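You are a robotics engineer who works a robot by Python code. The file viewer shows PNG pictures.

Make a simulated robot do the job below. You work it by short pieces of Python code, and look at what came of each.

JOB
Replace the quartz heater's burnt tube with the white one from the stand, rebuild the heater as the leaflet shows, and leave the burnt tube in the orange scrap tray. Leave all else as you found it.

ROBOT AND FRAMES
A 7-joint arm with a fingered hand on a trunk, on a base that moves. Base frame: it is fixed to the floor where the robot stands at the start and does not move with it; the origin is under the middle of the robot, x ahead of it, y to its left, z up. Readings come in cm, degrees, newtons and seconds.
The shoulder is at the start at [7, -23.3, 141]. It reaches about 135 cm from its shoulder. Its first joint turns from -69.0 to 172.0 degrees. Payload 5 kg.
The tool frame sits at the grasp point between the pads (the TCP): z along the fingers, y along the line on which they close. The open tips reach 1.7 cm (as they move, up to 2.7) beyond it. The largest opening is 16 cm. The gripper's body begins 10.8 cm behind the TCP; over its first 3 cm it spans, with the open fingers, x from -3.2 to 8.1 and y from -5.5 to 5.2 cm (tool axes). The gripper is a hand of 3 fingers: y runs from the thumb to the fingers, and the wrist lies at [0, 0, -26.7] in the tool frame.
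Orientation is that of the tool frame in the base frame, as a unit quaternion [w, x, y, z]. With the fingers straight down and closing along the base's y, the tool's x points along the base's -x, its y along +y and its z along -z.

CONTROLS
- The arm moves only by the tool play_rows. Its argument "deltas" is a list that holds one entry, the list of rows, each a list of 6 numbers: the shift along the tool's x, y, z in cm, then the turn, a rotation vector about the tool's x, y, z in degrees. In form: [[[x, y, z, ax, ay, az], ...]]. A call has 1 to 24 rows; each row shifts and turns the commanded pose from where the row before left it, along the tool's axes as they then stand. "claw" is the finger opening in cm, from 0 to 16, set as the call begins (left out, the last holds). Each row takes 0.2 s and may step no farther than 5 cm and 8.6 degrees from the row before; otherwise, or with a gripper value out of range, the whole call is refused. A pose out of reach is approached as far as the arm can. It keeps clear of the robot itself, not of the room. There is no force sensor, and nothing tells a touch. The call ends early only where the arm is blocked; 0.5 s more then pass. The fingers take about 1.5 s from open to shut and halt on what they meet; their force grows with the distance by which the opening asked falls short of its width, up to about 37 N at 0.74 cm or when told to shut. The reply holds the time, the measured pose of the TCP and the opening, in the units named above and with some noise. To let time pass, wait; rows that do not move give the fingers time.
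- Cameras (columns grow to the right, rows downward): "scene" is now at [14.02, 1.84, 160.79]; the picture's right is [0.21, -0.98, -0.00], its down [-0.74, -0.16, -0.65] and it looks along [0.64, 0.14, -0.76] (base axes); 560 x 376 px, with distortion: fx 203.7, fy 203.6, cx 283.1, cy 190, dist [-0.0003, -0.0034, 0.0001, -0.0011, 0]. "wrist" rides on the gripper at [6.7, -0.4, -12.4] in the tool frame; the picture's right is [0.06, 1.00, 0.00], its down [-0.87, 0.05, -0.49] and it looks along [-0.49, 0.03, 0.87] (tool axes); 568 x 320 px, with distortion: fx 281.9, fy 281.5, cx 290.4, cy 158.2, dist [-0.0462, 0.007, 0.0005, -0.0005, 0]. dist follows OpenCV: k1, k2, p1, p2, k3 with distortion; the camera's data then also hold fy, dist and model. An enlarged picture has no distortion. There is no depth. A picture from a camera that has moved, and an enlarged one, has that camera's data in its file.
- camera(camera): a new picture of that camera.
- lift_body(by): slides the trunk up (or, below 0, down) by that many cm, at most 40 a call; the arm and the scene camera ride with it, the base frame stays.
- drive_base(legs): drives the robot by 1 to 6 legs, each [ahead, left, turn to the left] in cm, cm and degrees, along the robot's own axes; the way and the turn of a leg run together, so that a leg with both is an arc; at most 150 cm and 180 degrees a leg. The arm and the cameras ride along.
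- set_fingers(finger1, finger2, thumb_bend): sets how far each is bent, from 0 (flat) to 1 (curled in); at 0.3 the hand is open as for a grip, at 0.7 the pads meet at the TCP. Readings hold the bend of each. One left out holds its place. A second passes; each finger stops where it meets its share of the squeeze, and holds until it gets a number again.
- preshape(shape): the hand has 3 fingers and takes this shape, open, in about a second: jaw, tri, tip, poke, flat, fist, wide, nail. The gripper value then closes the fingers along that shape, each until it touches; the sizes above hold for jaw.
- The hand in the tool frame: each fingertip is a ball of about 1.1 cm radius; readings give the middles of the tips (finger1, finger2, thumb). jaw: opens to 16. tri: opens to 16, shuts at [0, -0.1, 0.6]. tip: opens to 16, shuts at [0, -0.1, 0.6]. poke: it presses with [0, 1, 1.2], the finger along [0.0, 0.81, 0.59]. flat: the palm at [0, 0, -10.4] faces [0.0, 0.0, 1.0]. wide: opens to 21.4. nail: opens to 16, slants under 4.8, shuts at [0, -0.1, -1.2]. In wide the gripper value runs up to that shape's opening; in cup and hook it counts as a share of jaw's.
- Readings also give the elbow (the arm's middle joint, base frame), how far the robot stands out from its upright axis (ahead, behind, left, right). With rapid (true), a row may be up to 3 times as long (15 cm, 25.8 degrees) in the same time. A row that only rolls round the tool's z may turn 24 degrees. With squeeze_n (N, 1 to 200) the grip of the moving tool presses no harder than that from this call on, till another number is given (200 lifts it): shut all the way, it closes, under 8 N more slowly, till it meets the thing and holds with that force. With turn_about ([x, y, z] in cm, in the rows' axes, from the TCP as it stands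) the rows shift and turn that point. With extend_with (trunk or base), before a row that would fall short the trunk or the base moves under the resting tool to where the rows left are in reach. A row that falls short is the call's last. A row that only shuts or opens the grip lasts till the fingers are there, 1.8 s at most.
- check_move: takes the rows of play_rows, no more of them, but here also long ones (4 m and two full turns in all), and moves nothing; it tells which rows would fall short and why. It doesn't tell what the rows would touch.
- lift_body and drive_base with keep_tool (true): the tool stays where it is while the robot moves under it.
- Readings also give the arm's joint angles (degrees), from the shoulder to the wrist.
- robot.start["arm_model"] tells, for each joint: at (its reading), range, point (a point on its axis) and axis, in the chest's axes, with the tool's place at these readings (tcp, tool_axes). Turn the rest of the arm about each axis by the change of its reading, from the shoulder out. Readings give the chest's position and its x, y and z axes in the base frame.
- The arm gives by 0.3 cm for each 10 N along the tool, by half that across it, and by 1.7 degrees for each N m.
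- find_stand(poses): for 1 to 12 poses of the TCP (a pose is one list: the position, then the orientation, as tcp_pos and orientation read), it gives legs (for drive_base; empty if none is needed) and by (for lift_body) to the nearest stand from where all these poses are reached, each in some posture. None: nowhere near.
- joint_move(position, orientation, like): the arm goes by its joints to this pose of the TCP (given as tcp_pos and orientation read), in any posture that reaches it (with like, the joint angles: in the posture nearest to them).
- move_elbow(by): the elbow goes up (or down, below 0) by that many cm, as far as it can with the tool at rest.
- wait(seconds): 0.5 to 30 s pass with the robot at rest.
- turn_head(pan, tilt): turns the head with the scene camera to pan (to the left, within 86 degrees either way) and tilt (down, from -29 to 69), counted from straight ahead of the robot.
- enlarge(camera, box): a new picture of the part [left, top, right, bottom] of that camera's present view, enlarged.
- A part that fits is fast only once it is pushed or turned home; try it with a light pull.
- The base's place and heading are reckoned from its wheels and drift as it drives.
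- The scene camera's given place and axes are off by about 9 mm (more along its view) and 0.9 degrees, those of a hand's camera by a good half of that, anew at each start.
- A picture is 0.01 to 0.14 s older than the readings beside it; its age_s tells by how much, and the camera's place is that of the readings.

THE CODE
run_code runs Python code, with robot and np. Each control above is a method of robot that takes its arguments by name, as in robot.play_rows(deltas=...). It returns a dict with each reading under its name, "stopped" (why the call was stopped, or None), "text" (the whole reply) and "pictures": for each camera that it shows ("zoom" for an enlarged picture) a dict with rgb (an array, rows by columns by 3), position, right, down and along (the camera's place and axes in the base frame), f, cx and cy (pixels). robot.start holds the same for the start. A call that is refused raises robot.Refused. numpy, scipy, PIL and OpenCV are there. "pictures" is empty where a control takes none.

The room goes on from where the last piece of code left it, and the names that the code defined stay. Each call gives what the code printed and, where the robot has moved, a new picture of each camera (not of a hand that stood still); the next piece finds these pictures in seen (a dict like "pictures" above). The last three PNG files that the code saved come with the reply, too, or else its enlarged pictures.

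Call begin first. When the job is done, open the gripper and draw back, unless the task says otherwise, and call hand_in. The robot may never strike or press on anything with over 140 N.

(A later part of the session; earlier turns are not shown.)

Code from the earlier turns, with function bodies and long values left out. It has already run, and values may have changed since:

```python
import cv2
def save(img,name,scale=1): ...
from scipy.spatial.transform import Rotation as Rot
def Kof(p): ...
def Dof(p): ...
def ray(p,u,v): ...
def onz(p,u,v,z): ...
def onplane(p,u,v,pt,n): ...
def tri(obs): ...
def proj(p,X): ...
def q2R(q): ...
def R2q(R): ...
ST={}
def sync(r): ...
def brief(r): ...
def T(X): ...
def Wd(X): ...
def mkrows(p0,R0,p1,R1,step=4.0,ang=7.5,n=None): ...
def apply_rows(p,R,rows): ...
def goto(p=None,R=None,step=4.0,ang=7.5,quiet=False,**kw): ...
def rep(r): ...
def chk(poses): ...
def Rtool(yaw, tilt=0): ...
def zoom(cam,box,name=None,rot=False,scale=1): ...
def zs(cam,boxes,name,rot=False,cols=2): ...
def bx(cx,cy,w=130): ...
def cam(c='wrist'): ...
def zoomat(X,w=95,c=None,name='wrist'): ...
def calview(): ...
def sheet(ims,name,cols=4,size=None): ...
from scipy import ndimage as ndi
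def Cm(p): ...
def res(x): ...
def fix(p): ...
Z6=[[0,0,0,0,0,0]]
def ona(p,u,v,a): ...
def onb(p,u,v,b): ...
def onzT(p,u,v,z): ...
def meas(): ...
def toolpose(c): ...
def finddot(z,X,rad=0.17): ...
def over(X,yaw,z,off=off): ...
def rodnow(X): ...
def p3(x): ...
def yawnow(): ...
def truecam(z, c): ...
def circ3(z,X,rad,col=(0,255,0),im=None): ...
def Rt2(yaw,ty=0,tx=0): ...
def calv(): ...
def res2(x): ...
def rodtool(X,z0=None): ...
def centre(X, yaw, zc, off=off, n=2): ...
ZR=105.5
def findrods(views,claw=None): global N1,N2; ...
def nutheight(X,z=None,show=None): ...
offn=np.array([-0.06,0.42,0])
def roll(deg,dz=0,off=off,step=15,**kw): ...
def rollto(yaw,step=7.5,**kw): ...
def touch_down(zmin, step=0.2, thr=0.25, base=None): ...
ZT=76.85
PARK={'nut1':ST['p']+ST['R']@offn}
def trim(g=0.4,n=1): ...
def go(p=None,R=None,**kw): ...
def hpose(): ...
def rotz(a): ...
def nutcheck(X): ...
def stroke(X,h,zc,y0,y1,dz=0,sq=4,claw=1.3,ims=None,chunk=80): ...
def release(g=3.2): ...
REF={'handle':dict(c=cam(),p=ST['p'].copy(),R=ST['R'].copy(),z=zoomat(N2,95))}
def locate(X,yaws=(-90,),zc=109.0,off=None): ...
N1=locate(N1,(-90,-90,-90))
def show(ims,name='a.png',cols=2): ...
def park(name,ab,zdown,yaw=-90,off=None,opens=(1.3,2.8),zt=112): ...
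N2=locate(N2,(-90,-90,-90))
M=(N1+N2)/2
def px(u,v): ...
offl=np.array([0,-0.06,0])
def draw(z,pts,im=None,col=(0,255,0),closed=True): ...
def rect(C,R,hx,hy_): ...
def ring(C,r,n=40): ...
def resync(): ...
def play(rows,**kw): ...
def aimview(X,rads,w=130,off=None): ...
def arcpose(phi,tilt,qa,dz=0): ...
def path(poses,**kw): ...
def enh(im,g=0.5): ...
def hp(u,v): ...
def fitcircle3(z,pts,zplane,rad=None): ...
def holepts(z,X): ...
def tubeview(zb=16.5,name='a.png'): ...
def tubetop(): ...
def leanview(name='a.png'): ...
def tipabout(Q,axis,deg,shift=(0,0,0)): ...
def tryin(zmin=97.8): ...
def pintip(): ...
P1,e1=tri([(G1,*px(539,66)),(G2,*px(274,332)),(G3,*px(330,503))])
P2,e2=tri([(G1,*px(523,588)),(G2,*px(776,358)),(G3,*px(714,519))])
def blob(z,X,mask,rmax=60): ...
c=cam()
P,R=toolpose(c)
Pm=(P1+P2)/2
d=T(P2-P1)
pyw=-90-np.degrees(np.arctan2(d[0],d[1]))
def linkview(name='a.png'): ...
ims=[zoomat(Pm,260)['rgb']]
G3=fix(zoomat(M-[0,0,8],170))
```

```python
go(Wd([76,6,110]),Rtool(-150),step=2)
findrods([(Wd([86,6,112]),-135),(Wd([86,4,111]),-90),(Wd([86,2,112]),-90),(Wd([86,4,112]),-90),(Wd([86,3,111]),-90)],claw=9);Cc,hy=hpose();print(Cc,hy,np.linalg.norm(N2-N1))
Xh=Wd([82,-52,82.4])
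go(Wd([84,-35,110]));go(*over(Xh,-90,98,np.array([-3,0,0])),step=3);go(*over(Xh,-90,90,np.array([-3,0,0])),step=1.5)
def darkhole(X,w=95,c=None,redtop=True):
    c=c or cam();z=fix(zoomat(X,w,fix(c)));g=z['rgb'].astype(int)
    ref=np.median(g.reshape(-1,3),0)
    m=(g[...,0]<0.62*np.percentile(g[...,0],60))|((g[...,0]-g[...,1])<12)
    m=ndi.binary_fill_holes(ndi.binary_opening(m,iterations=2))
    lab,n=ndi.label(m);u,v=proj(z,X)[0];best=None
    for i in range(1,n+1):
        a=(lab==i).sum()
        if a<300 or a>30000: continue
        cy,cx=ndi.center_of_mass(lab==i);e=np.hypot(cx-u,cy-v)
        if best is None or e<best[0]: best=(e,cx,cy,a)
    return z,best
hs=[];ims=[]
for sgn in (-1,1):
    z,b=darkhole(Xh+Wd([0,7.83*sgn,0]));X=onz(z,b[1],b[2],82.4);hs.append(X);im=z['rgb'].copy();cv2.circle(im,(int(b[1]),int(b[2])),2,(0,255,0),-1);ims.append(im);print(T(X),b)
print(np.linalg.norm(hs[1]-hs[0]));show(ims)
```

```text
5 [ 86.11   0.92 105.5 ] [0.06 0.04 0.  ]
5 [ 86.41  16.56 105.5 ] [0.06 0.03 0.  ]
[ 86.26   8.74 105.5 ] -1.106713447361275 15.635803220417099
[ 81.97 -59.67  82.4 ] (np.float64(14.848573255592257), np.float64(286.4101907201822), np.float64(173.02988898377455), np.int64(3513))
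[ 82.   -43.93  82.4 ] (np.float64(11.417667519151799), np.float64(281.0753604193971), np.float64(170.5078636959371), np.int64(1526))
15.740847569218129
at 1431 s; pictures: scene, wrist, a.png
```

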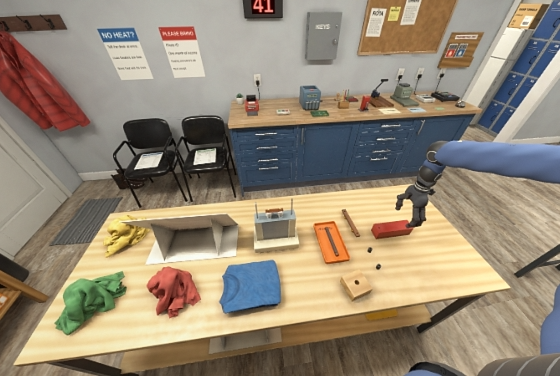

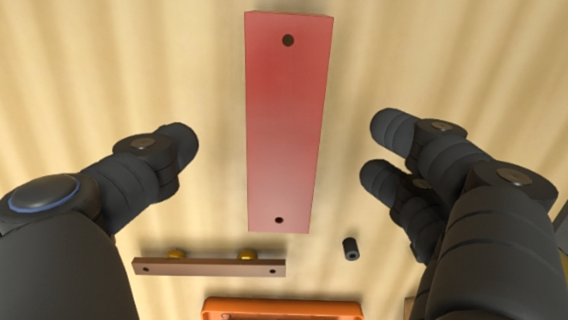

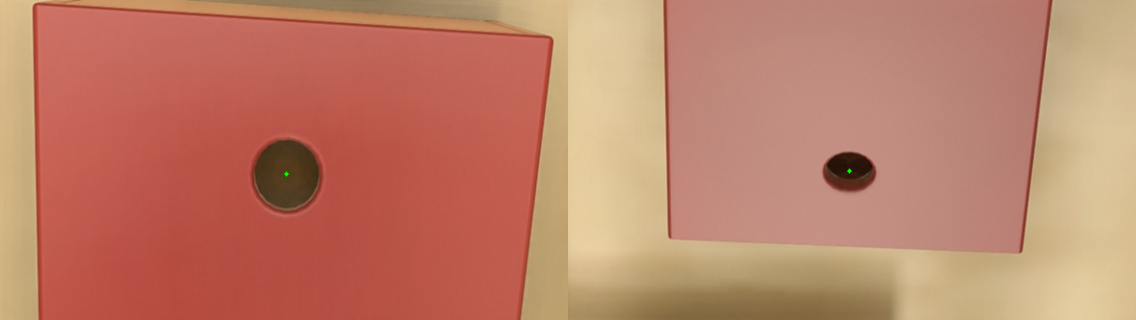

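```python
Xh=(hs[0]+hs[1])/2;d=T(hs[1]-hs[0]);yw=-90-np.degrees(np.arctan2(d[0],d[1]));offh=np.array([-1.2,-0.05,0])
go(*over(Xh,yw,86,offh),step=1.5,claw=7.5);goto(*over(Xh,yw,81.3,offh),step=0.8,quiet=True)
r=play(Z6*7,claw=4.6,squeeze_n=25);print(r['finger_gap'],r['fingertips'])
def hoodholes(ims=None,zt=-1.1):
    c=cam();P,R=toolpose(c);out=[]
    for x in (6.63,-9.03):
        z,b=darkhole(P+R@[x,0,zt],95,c)
        if b is None: out.append(None);continue
        o,d=ray(z,b[1],b[2]);o=R.T@(o-P);d=R.T@d;out.append(o+d*(zt-o[2])/d[2])
        if ims is not None: im=z['rgb'].copy();cv2.circle(im,(int(b[1]),int(b[2])),2,(0,255,0),-1);ims.append(im)
    return out
ims=[];print(hoodholes(ims))
goto(ST['p']+[0,0,3],step=0.5,quiet=True);goto(ST['p']+[0,0,30],step=2.5,quiet=True);trim()
go(*over(M,-90+hy,114,offh),step=2.5)
print(hoodholes(ims));show(ims);save(zoomat(M,90,None,'scene')['rgb'],'b.png',1.5)
```

```text
5.33 [[1.49, 3.7, 0.65], [-1.46, 3.62, 0.55], [0.01, -3.84, 0.45]]
[array([ 6.63,  0.11, -1.1 ]), array([-9.19,  0.14, -1.1 ])]
[array([ 6.62,  0.11, -1.1 ]), array([-9.13,  0.12, -1.1 ])]
at 1449 s; pictures: scene, wrist, a.png, b.png
```

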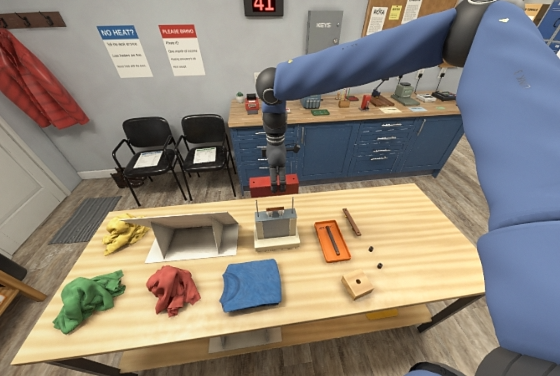

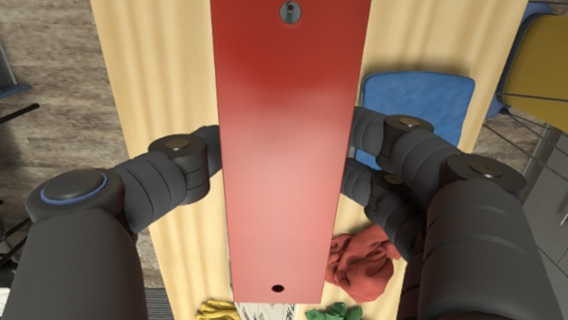

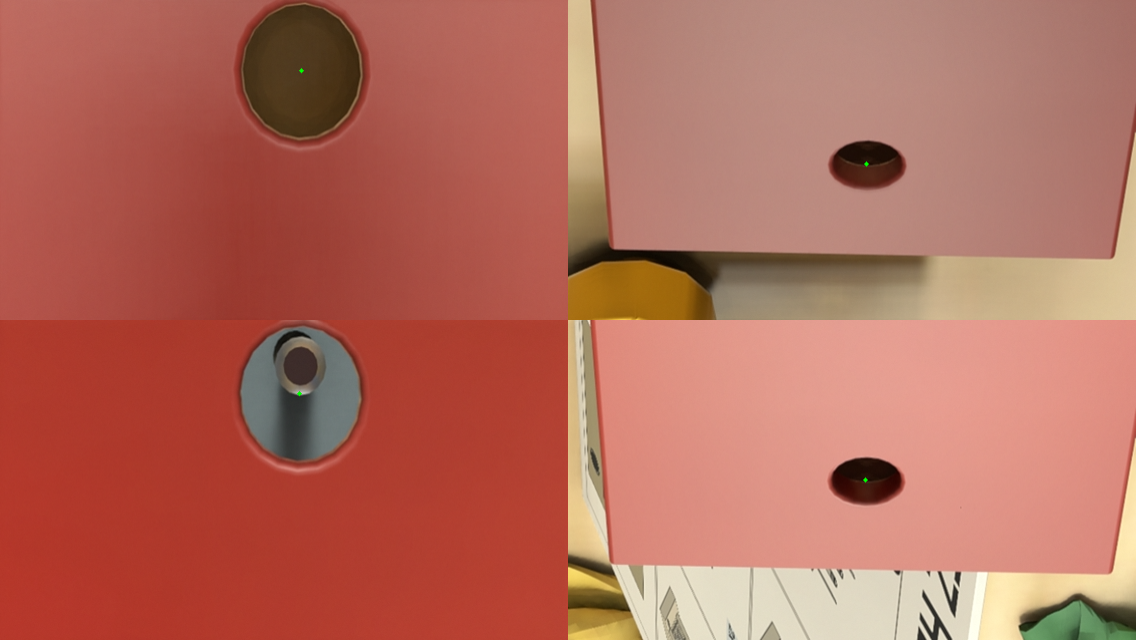

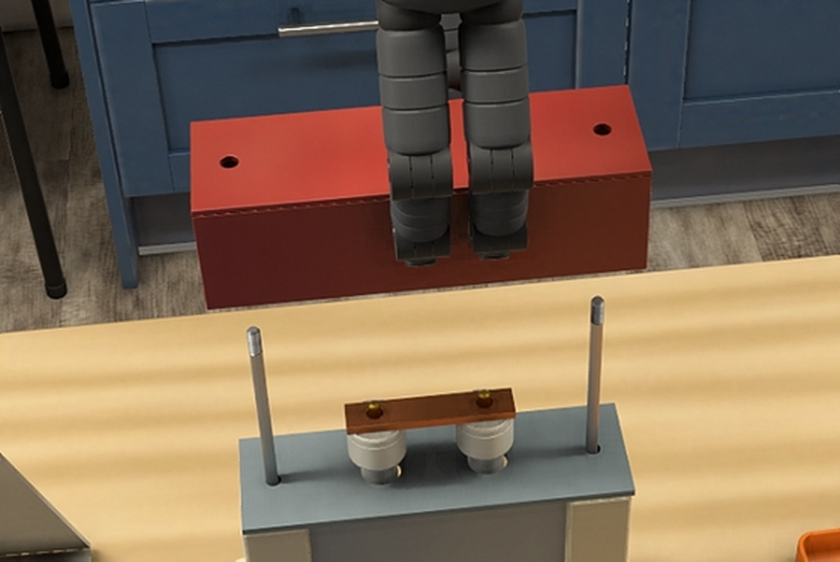

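```python
offh=np.array([6.62-7.82,0.115,0])
go(*over(M,-90+hy,110,offh),step=1);go(*over(M,-90+hy,106.5,offh),step=0.7);go(*over(M,-90+hy,105.4,offh),step=0.4)
def hoodview(name='a.png'):
    c=cam();P,R=toolpose(c);cf=fix(c);z=fix(zoomat(N1,95,cf));hh=P+R@[6.62,0.11,-1.1];Cc_=hh.copy();Cc_[2]=ZR
    im=draw(z,ring(Cc_,0.19));z2=fix(zoomat(P+R@[-9.04,0.12,-1.1],95,cf))
    save(np.hstack([im[:200,150:450],z2['rgb'][60:260,150:450]]),name,1.9)
    print('rods in tool',R.T@(N1-P),R.T@(N2-P),hoodholes(),'yaw err',np.degrees(Rot.from_matrix(R@ST['R'].T).as_rotvec()))
    return z,P,R
z,P,R=hoodview()
```

```text
rods in tool [ 6.74  0.2  -0.08] [-8.9   0.2  -0.13] [array([ 6.57,  0.06, -1.1 ]), array([-9.06,  0.11, -1.1 ])] yaw err [-0.1  -0.15 -0.01]
at 1454 s; pictures: scene, wrist, a.png
```

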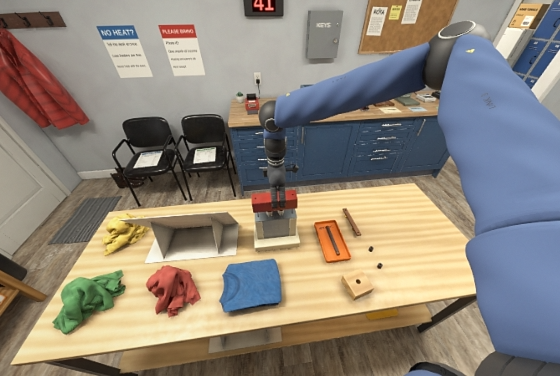

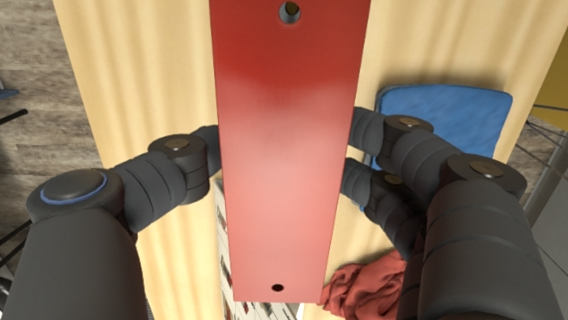

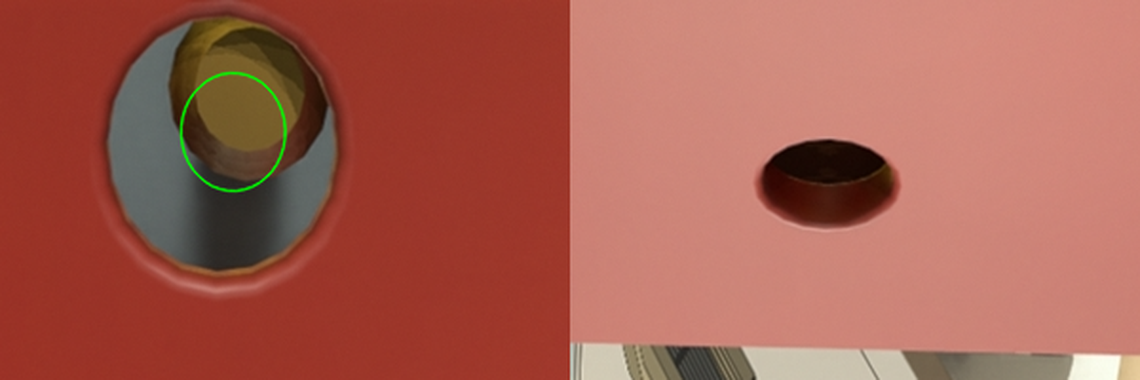

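```python
goto(ST['p']+ST['R']@[0.15,0.09,0.3],quiet=True,step=0.2);robot.wait(seconds=0.6);hoodview('b.png')
for k in range(5):
    r=goto(ST['p']+[0,0,-0.3],step=0.15,quiet=True);e=r['tcp_pos'][2]-ST['p'][2];print(round(ST['p'][2],2),round(e,2))
    if e>0.28: break
c=cam();P,R=toolpose(c);show([zoomat(N1,95,fix(c))['rgb'],zoomat(N2,95,fix(c))['rgb'],zoomat(M,70,None,'scene')['rgb'],c['rgb']])
```

```text
rods in tool [ 6.6  -0.04 -0.37] [-9.04 -0.03 -0.43] [array([ 6.6 ,  0.08, -1.1 ]), array([-9.06,  0.11, -1.1 ])] yaw err [-0.09 -0.09 -0.02]
104.8 -0.03
104.5 -0.09
104.2 -0.06
103.9 -0.15
103.6 -0.1
at 1459 s; pictures: scene, wrist, b.png, a.png
```

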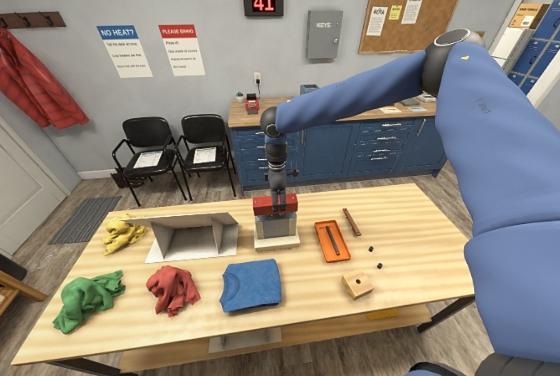

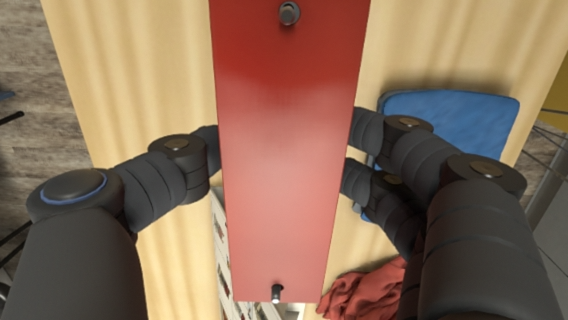

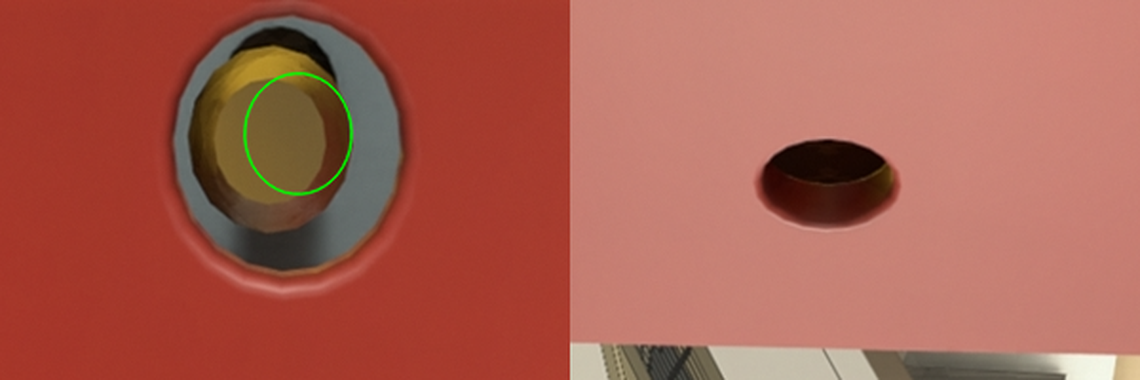

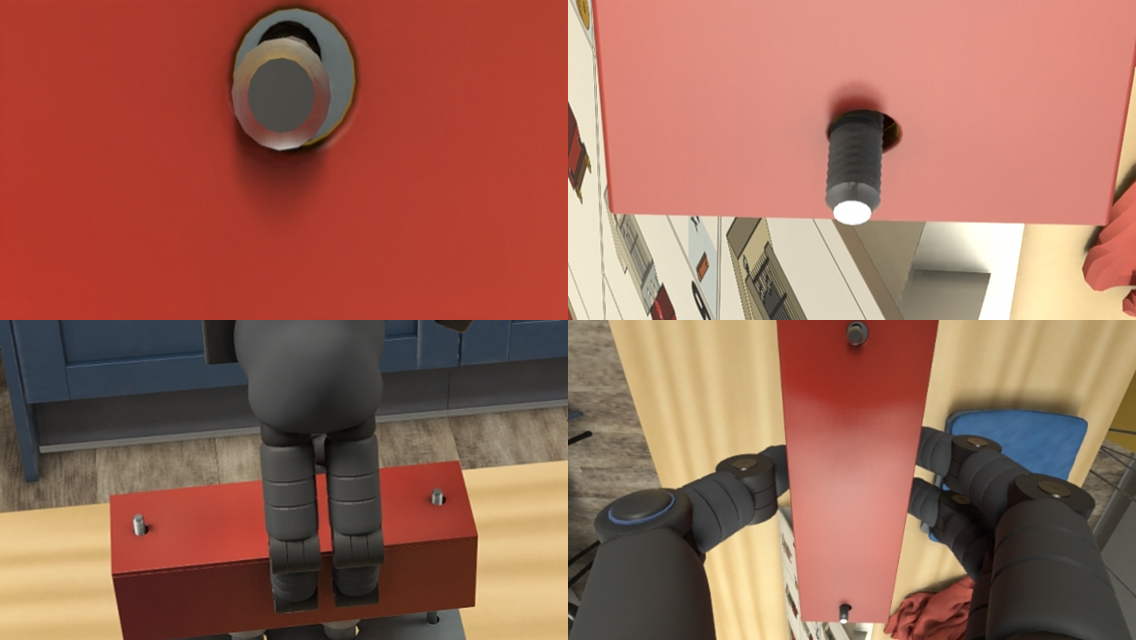

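```python
goto(ST['p']+ST['R']@[-0.05,-0.08,0.3],quiet=True,step=0.2)
r=goto([ST['p'][0],ST['p'][1],100.3],step=0.3)
r=touch_down(99.2,step=0.15,thr=0.25,base=-0.05)
goto(ST['p']+[0,0,0.2],quiet=True)
ims=[zoomat(M-[0,0,5],70,None,'scene')['rgb']]
play(Z6*2,claw=6.0,squeeze_n=20);play(Z6*2,claw=7.5)
goto(ST['p']+[0,0,10],step=1.2,quiet=True);ims.append(zoomat(M-[0,0,5],70,None,'scene')['rgb'])
pp,RR=PARK['sp2'];Xs=pp+RR@offn;Xs[2]=ZT+2.25
go(Wd([70,-33,110]),Rtool(-90),claw=2.8,step=3);go(*over(Xs,-90,92,offn),step=2.5);go(*over(Xs,-90,84,offn),step=1.2);go(*over(Xs,-90,82.6,offn),step=0.6)
ims.append(aimview(Xs,[(0.9,ZT+2.25),(0.4,ZT+2.25)],130));ims.append(cam()['rgb']);show(ims)
```

```text
t 1462.7 tcpT [ 86.24   7.52 100.26] errT [-0.11  0.01 -0.04] errR [-0.09 -0.06 -0.03] gap 5.33 j [105.0, 23.2, -120.6, 101.7, -63.6, 8.1, -11.9] elbT [ 69.39 -27.02 154.71]
[(np.float64(100.15), np.float64(0.02)), (np.float64(100.0), np.float64(0.05)), (np.float64(99.85), np.float64(-0.04)), (np.float64(99.7), np.float64(0.04)), (np.float64(99.55), np.float64(0.03)), (np.float64(99.4), np.float64(0.15)), (np.float64(99.25), np.float64(0.29))]
at 1481 s; pictures: scene, wrist, a.png
```

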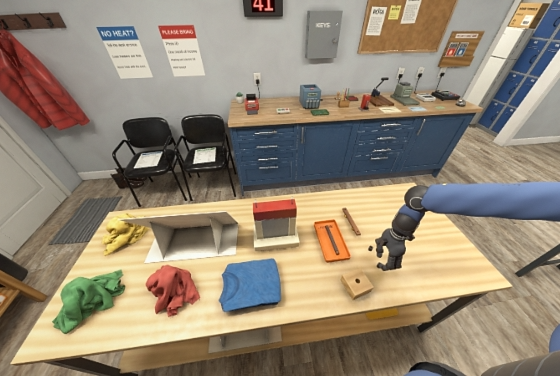

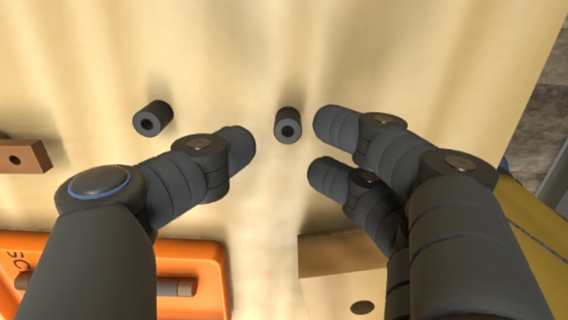

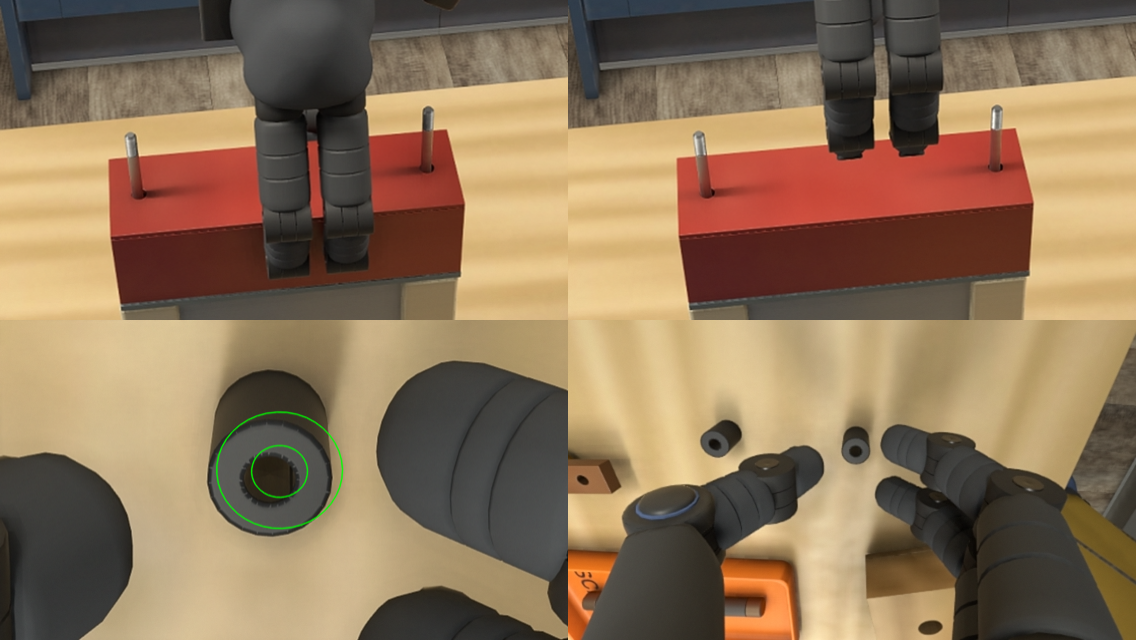

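```python
def pick_spacer(dx,dy):
    goto(ST['p']+ST['R']@[dx,dy,0],quiet=True);goto([ST['p'][0],ST['p'][1],79.15],step=0.6,quiet=True,claw=2.4)
    r=play(Z6*7,claw=0.3,squeeze_n=3);print(r['finger_gap'],r['fingertips'])
    goto(ST['p']+[0,0,2],step=0.4,quiet=True);goto(ST['p']+[0,0,31],step=3,quiet=True);trim()
def over_rod(X,yaw,rad,ztop,zbot,offp,zc):
    go(*over(X,yaw,113,offp),step=2.5);go(*over(X,yaw,zc+0.5,offp),step=0.8);go(*over(X,yaw,zc,offp),step=0.5)
    return partview(X,rad,ztop,zbot,offp)
def partview(X,rad,ztop,zbot,offp):
    robot.wait(seconds=0.5);c=cam();P,R=toolpose(c);cf=fix(c)
    za=fix(zoomat(P+R@(offp+[0,0,(ztop+zbot)/2]),130,cf));zb=fix(zoomat(X,95,cf));d=finddot(zb,X)
    im=draw(za,ring(P+R@(offp+[0,0,ztop]),rad));im=draw(za,ring(P+R@(offp+[0,0,zbot]),rad),im)
    imb=draw(zb,ring(X,0.19));q=R.T@(onz(zb,*d,ZR)-P) if d else None
    print('rod in tool: seen',q,'expected',R.T@(X-P));save(np.hstack([im[:,100:470],imb[:,100:470]]),'a.png',1.5);return q
pick_spacer(-0.12,-0.12)
q=over_rod(N2,-90,0.9,0.05,2.3,np.array([0,0.42,0]),111)
```

```text
0.37 [[1.54, 1.3, 0.73], [-1.56, 1.28, 0.71], [0.04, -1.35, 0.53]]
rod in tool: seen [0.59 0.47 5.41] expected [-0.1   0.34  5.41]
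at 1499 s; pictures: scene, wrist, a.png
```

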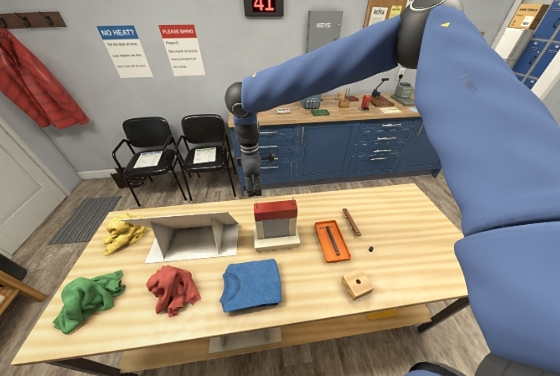

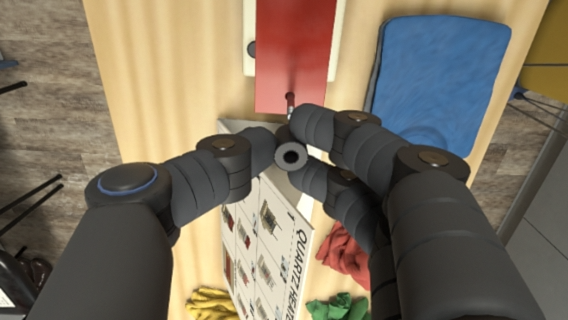

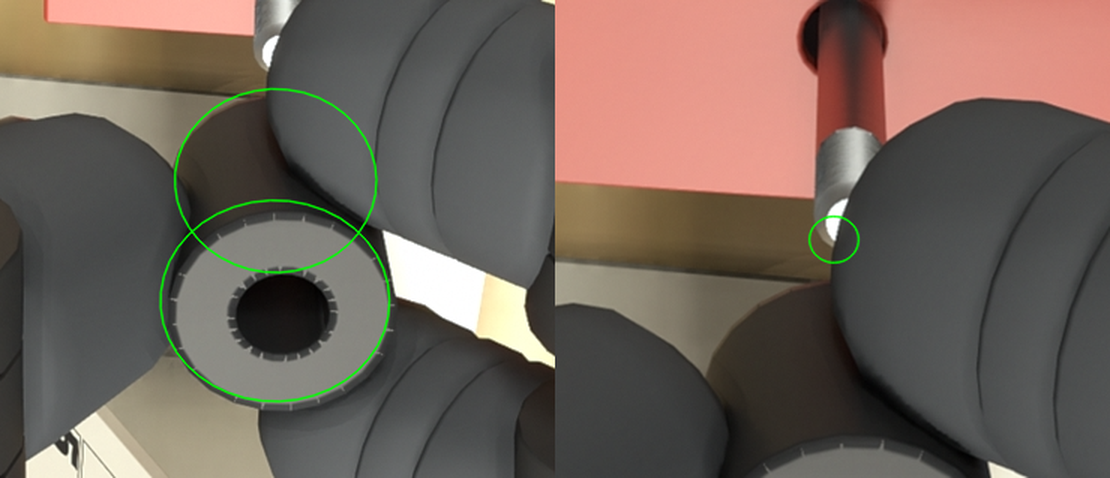

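```python
c=cam();P,R=toolpose(c);print(T(P),T(N2))
z=fix(zoomat(N2+[0,0,2.5],130,fix(c)))
show([c['rgb'],z['rgb']])
```

```text
[ 86.75  16.47 110.91] [ 86.41  16.56 105.5 ]
at 1499 s; pictures: a.png
```

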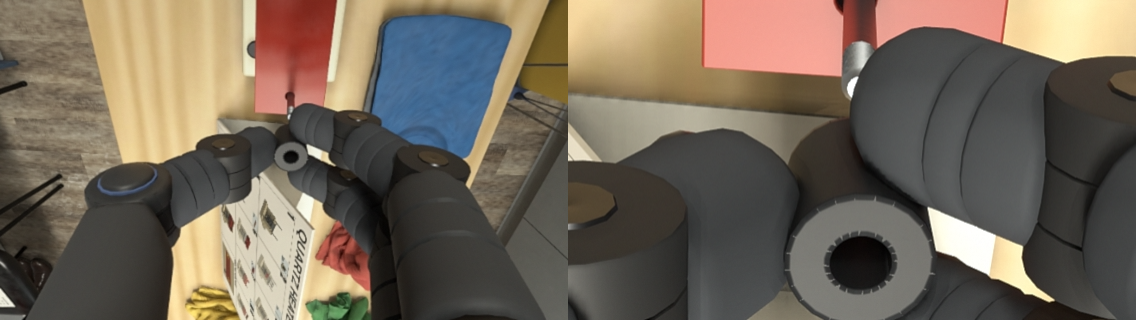

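```python
goto(ST['p']+ST['R']@[0.07,0,0],quiet=True)
ims=[]
def spview(w=130):
    robot.wait(seconds=0.5);c=cam();P,R=toolpose(c);za=fix(zoomat(P+R@np.array([-0.07,0.47,1.1]),w,fix(c)))
    im=draw(za,ring(P+R@np.array([-0.09,0.49,0.05]),0.9));im=draw(za,ring(P+R@np.array([-0.09,0.49,0.05]),0.4),im);return im,T(P)
for zz,st in ((108.4,0.6),(107.6,0.2),(107.1,0.15)):
    r=goto([ST['p'][0],ST['p'][1],zz],step=st,quiet=True);im,P=spview();ims.append(im);print(zz,P,r['finger_gap'],r['fingertips'])
show(ims)
```

```text
108.4 [ 86.89  16.39 108.33] 0.31 [[1.56, 1.35, 0.55], [-1.45, 1.32, 0.7], [-0.01, -1.48, 0.55]]
107.6 [ 86.91  16.24 107.66] 0.31 [[1.56, 1.35, 0.55], [-1.45, 1.32, 0.7], [-0.01, -1.48, 0.55]]
107.1 [ 86.82  16.39 107.13] 0.29 [[1.54, 1.3, 0.73], [-1.49, 1.35, 0.66], [-0.01, -1.48, 0.55]]
at 1505 s; pictures: scene, wrist, a.png
```

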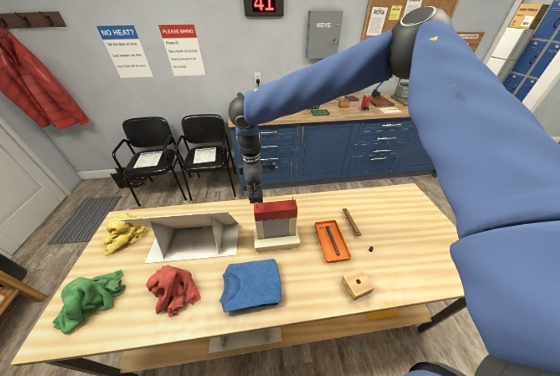

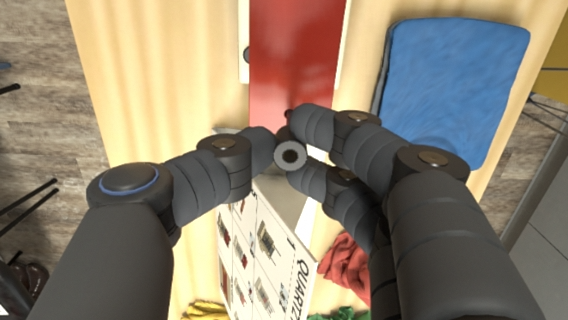

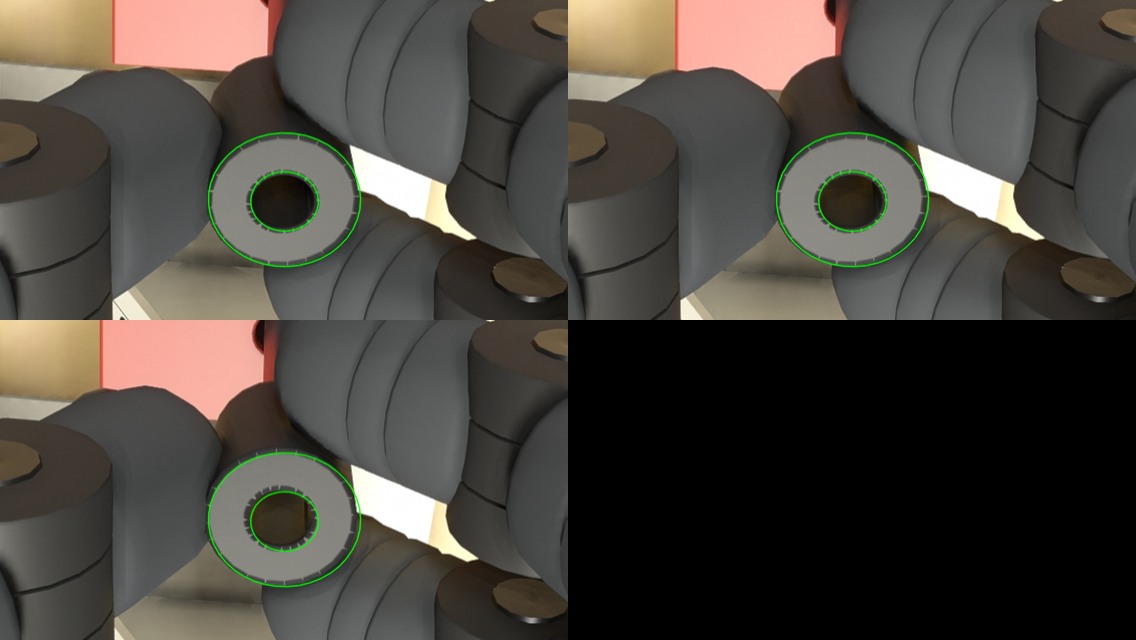

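```python
ims=[]
for zz,st in ((106.0,0.25),(104.8,0.3),(103.8,0.3),(103.25,0.2)):
    r=goto([ST['p'][0],ST['p'][1],zz],step=st,quiet=True);im,P=spview();ims.append(im);print(zz,P,r['finger_gap'],r['fingertips'])
    if zz==106.0 and False: break
show(ims)
```

```text
106.0 [ 86.9   16.51 105.98] 0.29 [[1.54, 1.3, 0.73], [-1.49, 1.35, 0.66], [-0.01, -1.48, 0.55]]
104.8 [ 86.95  16.34 104.7 ] 0.3 [[1.55, 1.26, 0.58], [-1.49, 1.35, 0.66], [-0.01, -1.48, 0.55]]
103.8 [ 86.95  16.49 103.82] 0.3 [[1.52, 1.32, 0.7], [-1.49, 1.35, 0.66], [-0.01, -1.48, 0.55]]
103.25 [ 86.97  16.41 103.27] 0.31 [[1.52, 1.32, 0.7], [-1.49, 1.35, 0.66], [-0.01, -1.48, 0.55]]
at 1511 s; pictures: scene, wrist, a.png
```

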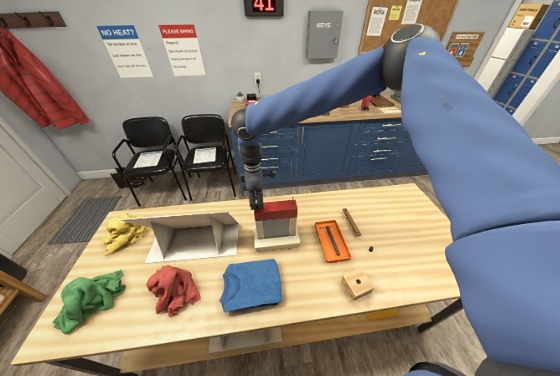

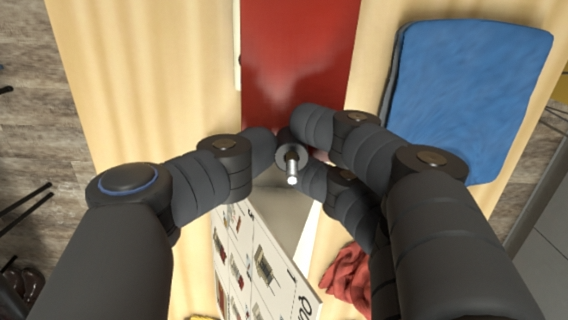

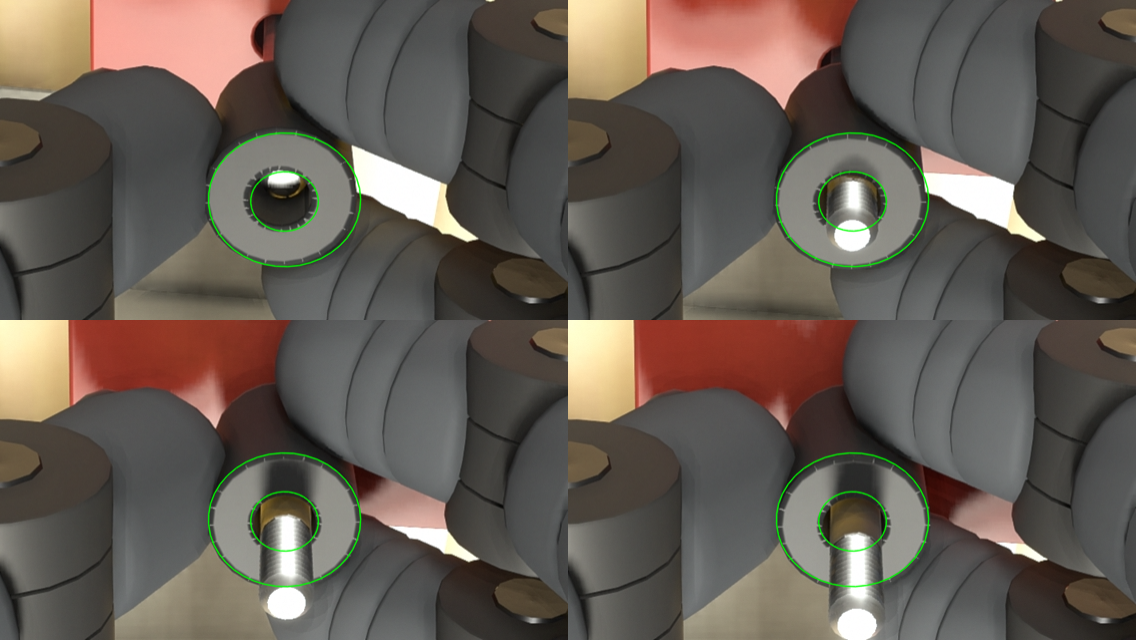

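```python
goto([ST['p'][0],ST['p'][1],103.15],quiet=True)
for g in (1.3,2.6): play(Z6*2,claw=g,squeeze_n=20)
goto(ST['p']+[0,0,6.5],step=1,quiet=True);robot.wait(seconds=0.5)
a=zoomat(N2-[0,0,2],130)['rgb']
goto(ST['p']+[0,0,3],quiet=True)
# look at N1 with free fingers first
N1n=locate(N1,yaws=(-90,-90),zc=110.0)
b=zoomat(N1-[0,0,2],130)['rgb']
p,R=PARK['sp1']
go(p+[0,0,33],R,step=3);go(p+[0,0,8],R,step=3);go(p+[0,0,3],R,step=1)
X=p+R@offn;X[2]=79.1
c=aimview(X,[(0.9,79.1),(0.4,79.1)])
show([a,b,c,cam()['rgb']])
```

```text
located [ 86.22   0.93 105.5 ] [0.03 0.03 0.  ] 2
at 1530 s; pictures: scene, wrist, a.png
```

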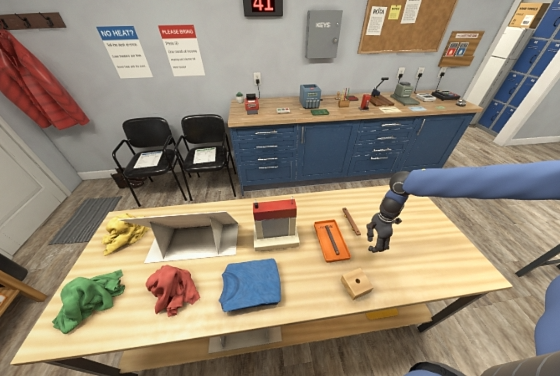

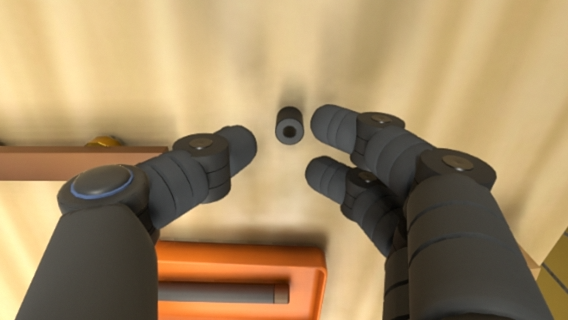

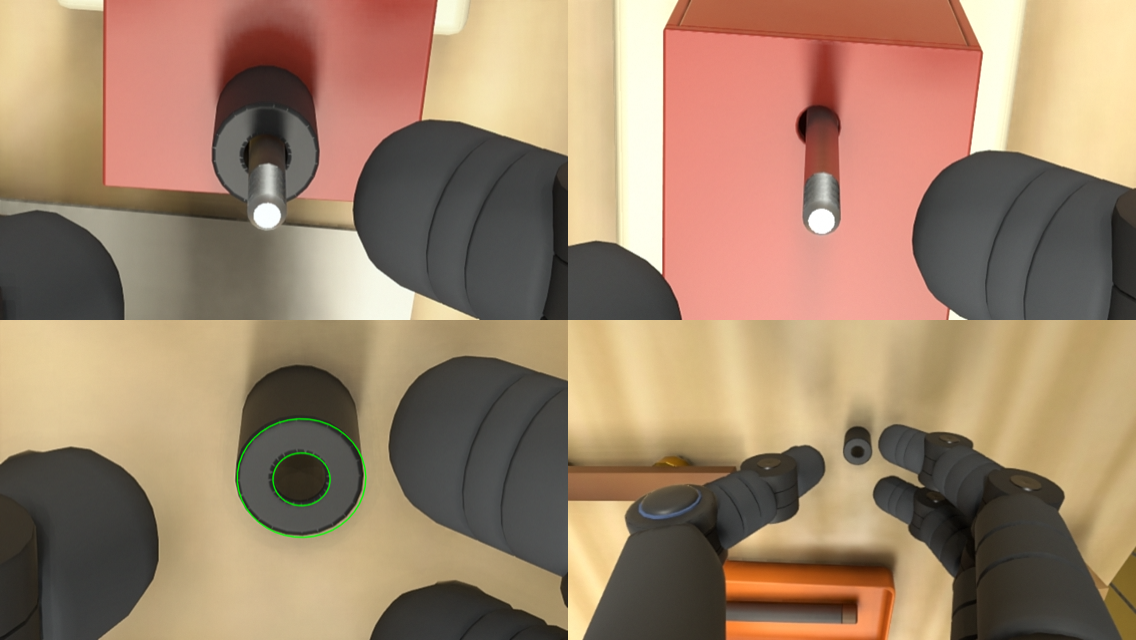

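```python
N1=N1n.copy()
pick_spacer(0.0,0.0)
offp=np.array([-0.07,0.47,0])
q=over_rod(N1,-90,0.9,0.05,2.3,offp,111.0)
```

```text
0.6 [[1.51, 1.5, 0.64], [-1.47, 1.31, 0.55], [-0.02, -1.41, 0.55]]
rod in tool: seen [0.41 0.55 5.58] expected [-0.2   0.5   5.58]
at 1547 s; pictures: scene, wrist, a.png
```

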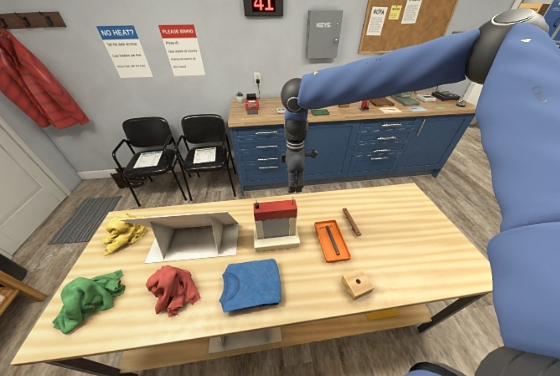

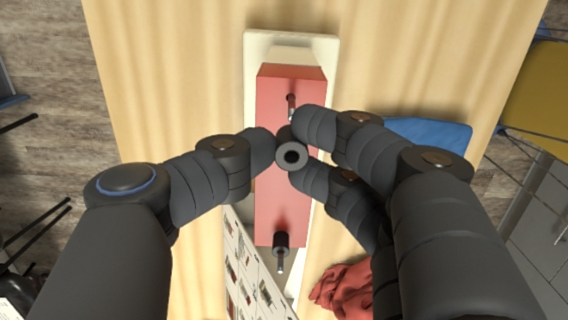

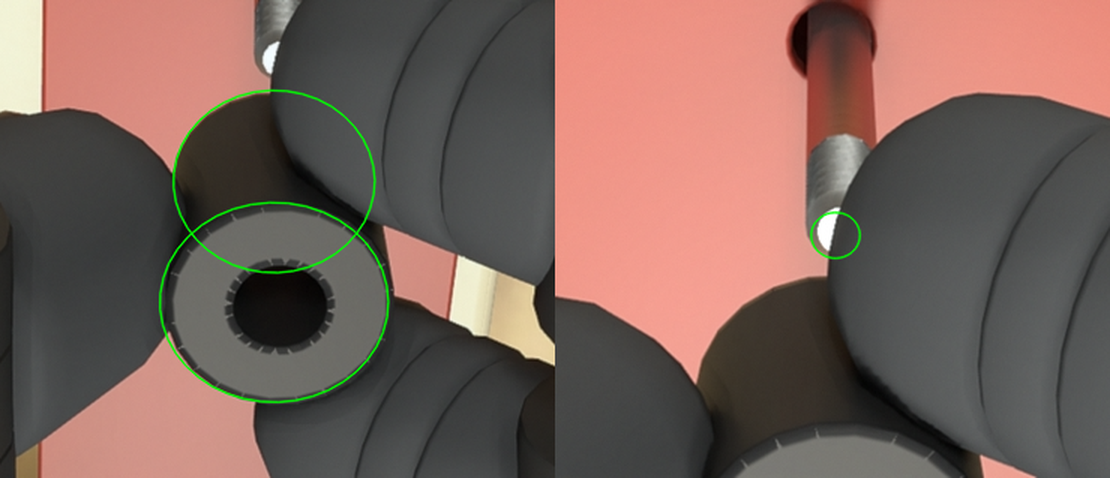

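```python
goto(ST['p']+ST['R']@[-0.06,0.04,0],quiet=True)
ims=[]
for zz,st in ((108.4,0.6),(107.6,0.2),(107.1,0.15),(106.7,0.15)):
    r=goto([ST['p'][0],ST['p'][1],zz],step=st,quiet=True);im,P=spview();ims.append(im);print(zz,P,r['finger_gap'],r['fingertips'])
show(ims)
```

```text
108.4 [ 86.72   0.87 108.3 ] 0.71 [[1.5, 1.38, 0.58], [-1.47, 1.31, 0.55], [-0.02, -1.41, 0.55]]
107.6 [ 86.64   0.9  107.46] 0.71 [[1.5, 1.38, 0.58], [-1.47, 1.31, 0.55], [-0.02, -1.41, 0.55]]
107.1 [ 86.57   0.87 107.04] 0.71 [[1.5, 1.38, 0.58], [-1.47, 1.31, 0.55], [-0.02, -1.41, 0.55]]
106.7 [ 86.56   0.85 106.68] 0.71 [[1.5, 1.38, 0.58], [-1.47, 1.31, 0.55], [-0.02, -1.41, 0.55]]
at 1554 s; pictures: scene, wrist, a.png
```

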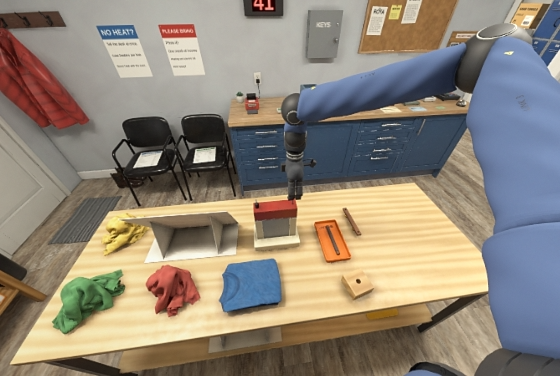

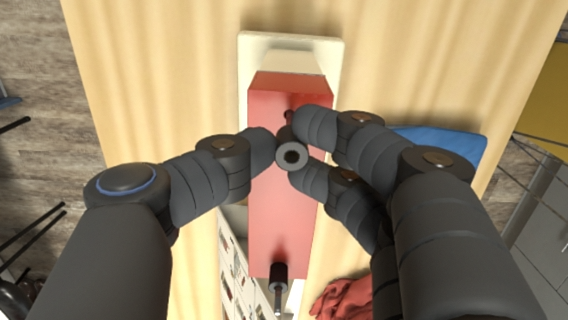

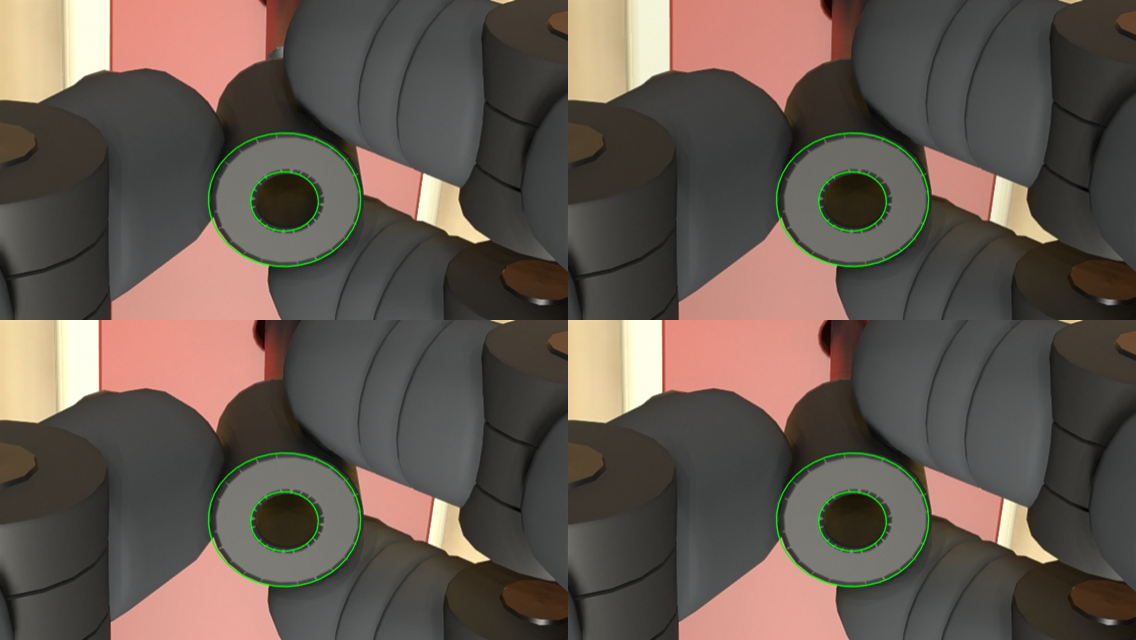

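```python
ims=[]
for zz,st in ((104.8,0.3),(103.15,0.25)):
    r=goto([ST['p'][0],ST['p'][1],zz],step=st,quiet=True);im,P=spview();ims.append(im);print(zz,P,r['finger_gap'],r['fingertips'])
for g in (1.4,2.6): play(Z6*2,claw=g,squeeze_n=20)
goto(ST['p']+[0,0,6.5],step=1,quiet=True);robot.wait(seconds=0.5)
ims.append(zoomat(N1-[0,0,2],130)['rgb'])
goto(ST['p']+[0,0,2],quiet=True)
ims.append(cam()['rgb'])
show(ims)
print(REF.keys());print({k:(type(v)) for k,v in REF.items()})
h=REF['handle'];print([type(x) for x in h] if isinstance(h,(tuple,list)) else h.keys())
```

```text
104.8 [ 86.63   0.82 104.69] 0.71 [[1.5, 1.38, 0.58], [-1.47, 1.31, 0.55], [-0.02, -1.41, 0.55]]
103.15 [ 86.66   0.89 103.  ] 0.71 [[1.5, 1.38, 0.58], [-1.47, 1.31, 0.55], [-0.02, -1.41, 0.55]]
dict_keys(['handle', 'hood', 'link'])
{'handle': <class 'dict'>, 'hood': <class 'dict'>, 'link': <class 'dict'>}
dict_keys(['c', 'p', 'R', 'z'])
at 1564 s; pictures: scene, wrist, a.png
```

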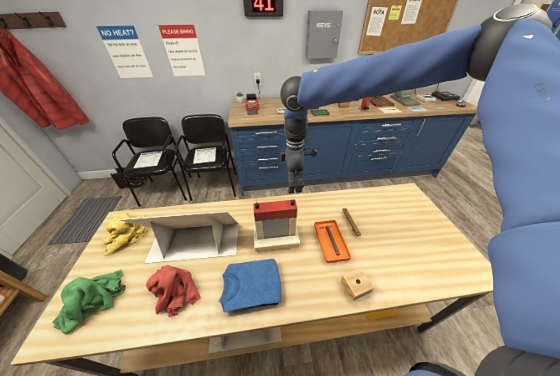

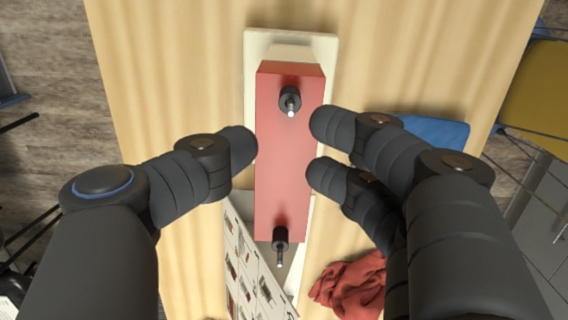

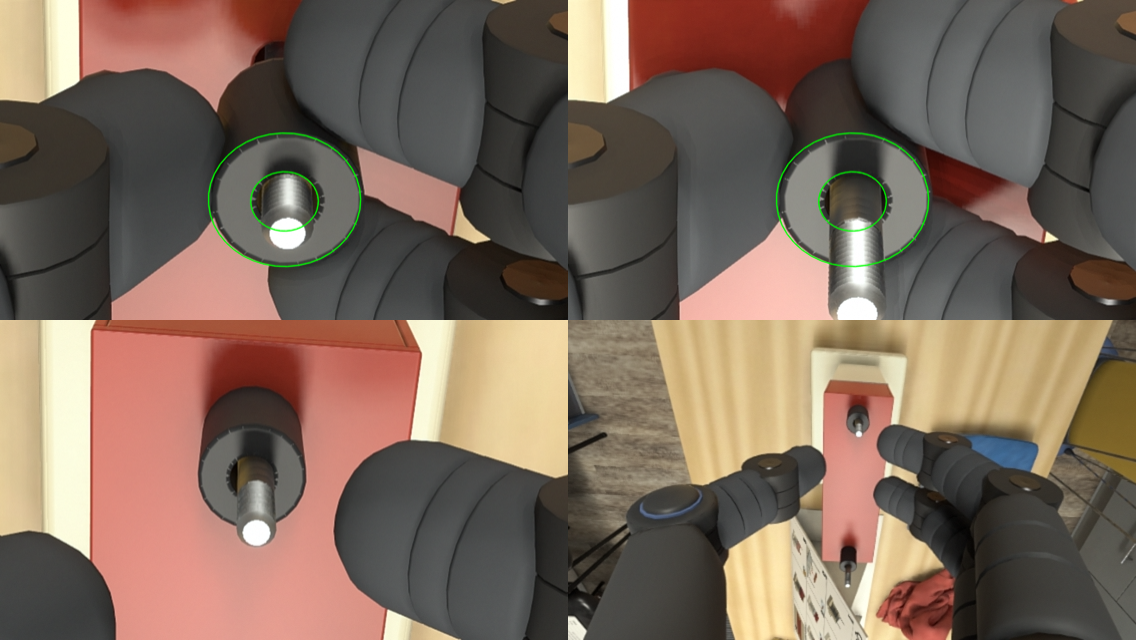

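```python
N1=locate(N1,yaws=(-90,-90,-90),zc=109.5)
goto(ST['p']+[0,0,1.5],quiet=True)
N2=locate(N2,yaws=(-90,-90,-90),zc=109.5)
print(hpose(),np.linalg.norm(N1-N2))
h=REF['handle'];print(T(h['p']),h['R'],type(h['z']))
goto(ST['p']+[0,0,3],quiet=True)
p,R=PARK['handle']
go(p+[0,0,33],R,step=3,ang=6,claw=3.6);go(p+[0,0,8],R,step=3);go(p+[0,0,3.5],R,step=1)
c=cam()
show([h['c']['rgb'],h['z']['rgb'] if isinstance(h['z'],dict) else h['c']['rgb'],c['rgb']])
```

```text
located [ 86.09   0.78 105.5 ] [0.04 0.26 0.  ] 3
located [ 86.34  16.54 105.5 ] [0.03 0.03 0.  ] 3
(array([ 86.21,   8.66, 105.5 ]), np.float64(-0.8951945040633023)) 15.75884542317434
[ 86.19   8.79 107.1 ] [[ 0.2  -0.98  0.  ]
 [-0.98 -0.2   0.  ]
 [ 0.    0.   -1.  ]] <class 'dict'>
at 1582 s; pictures: scene, wrist, a.png
```

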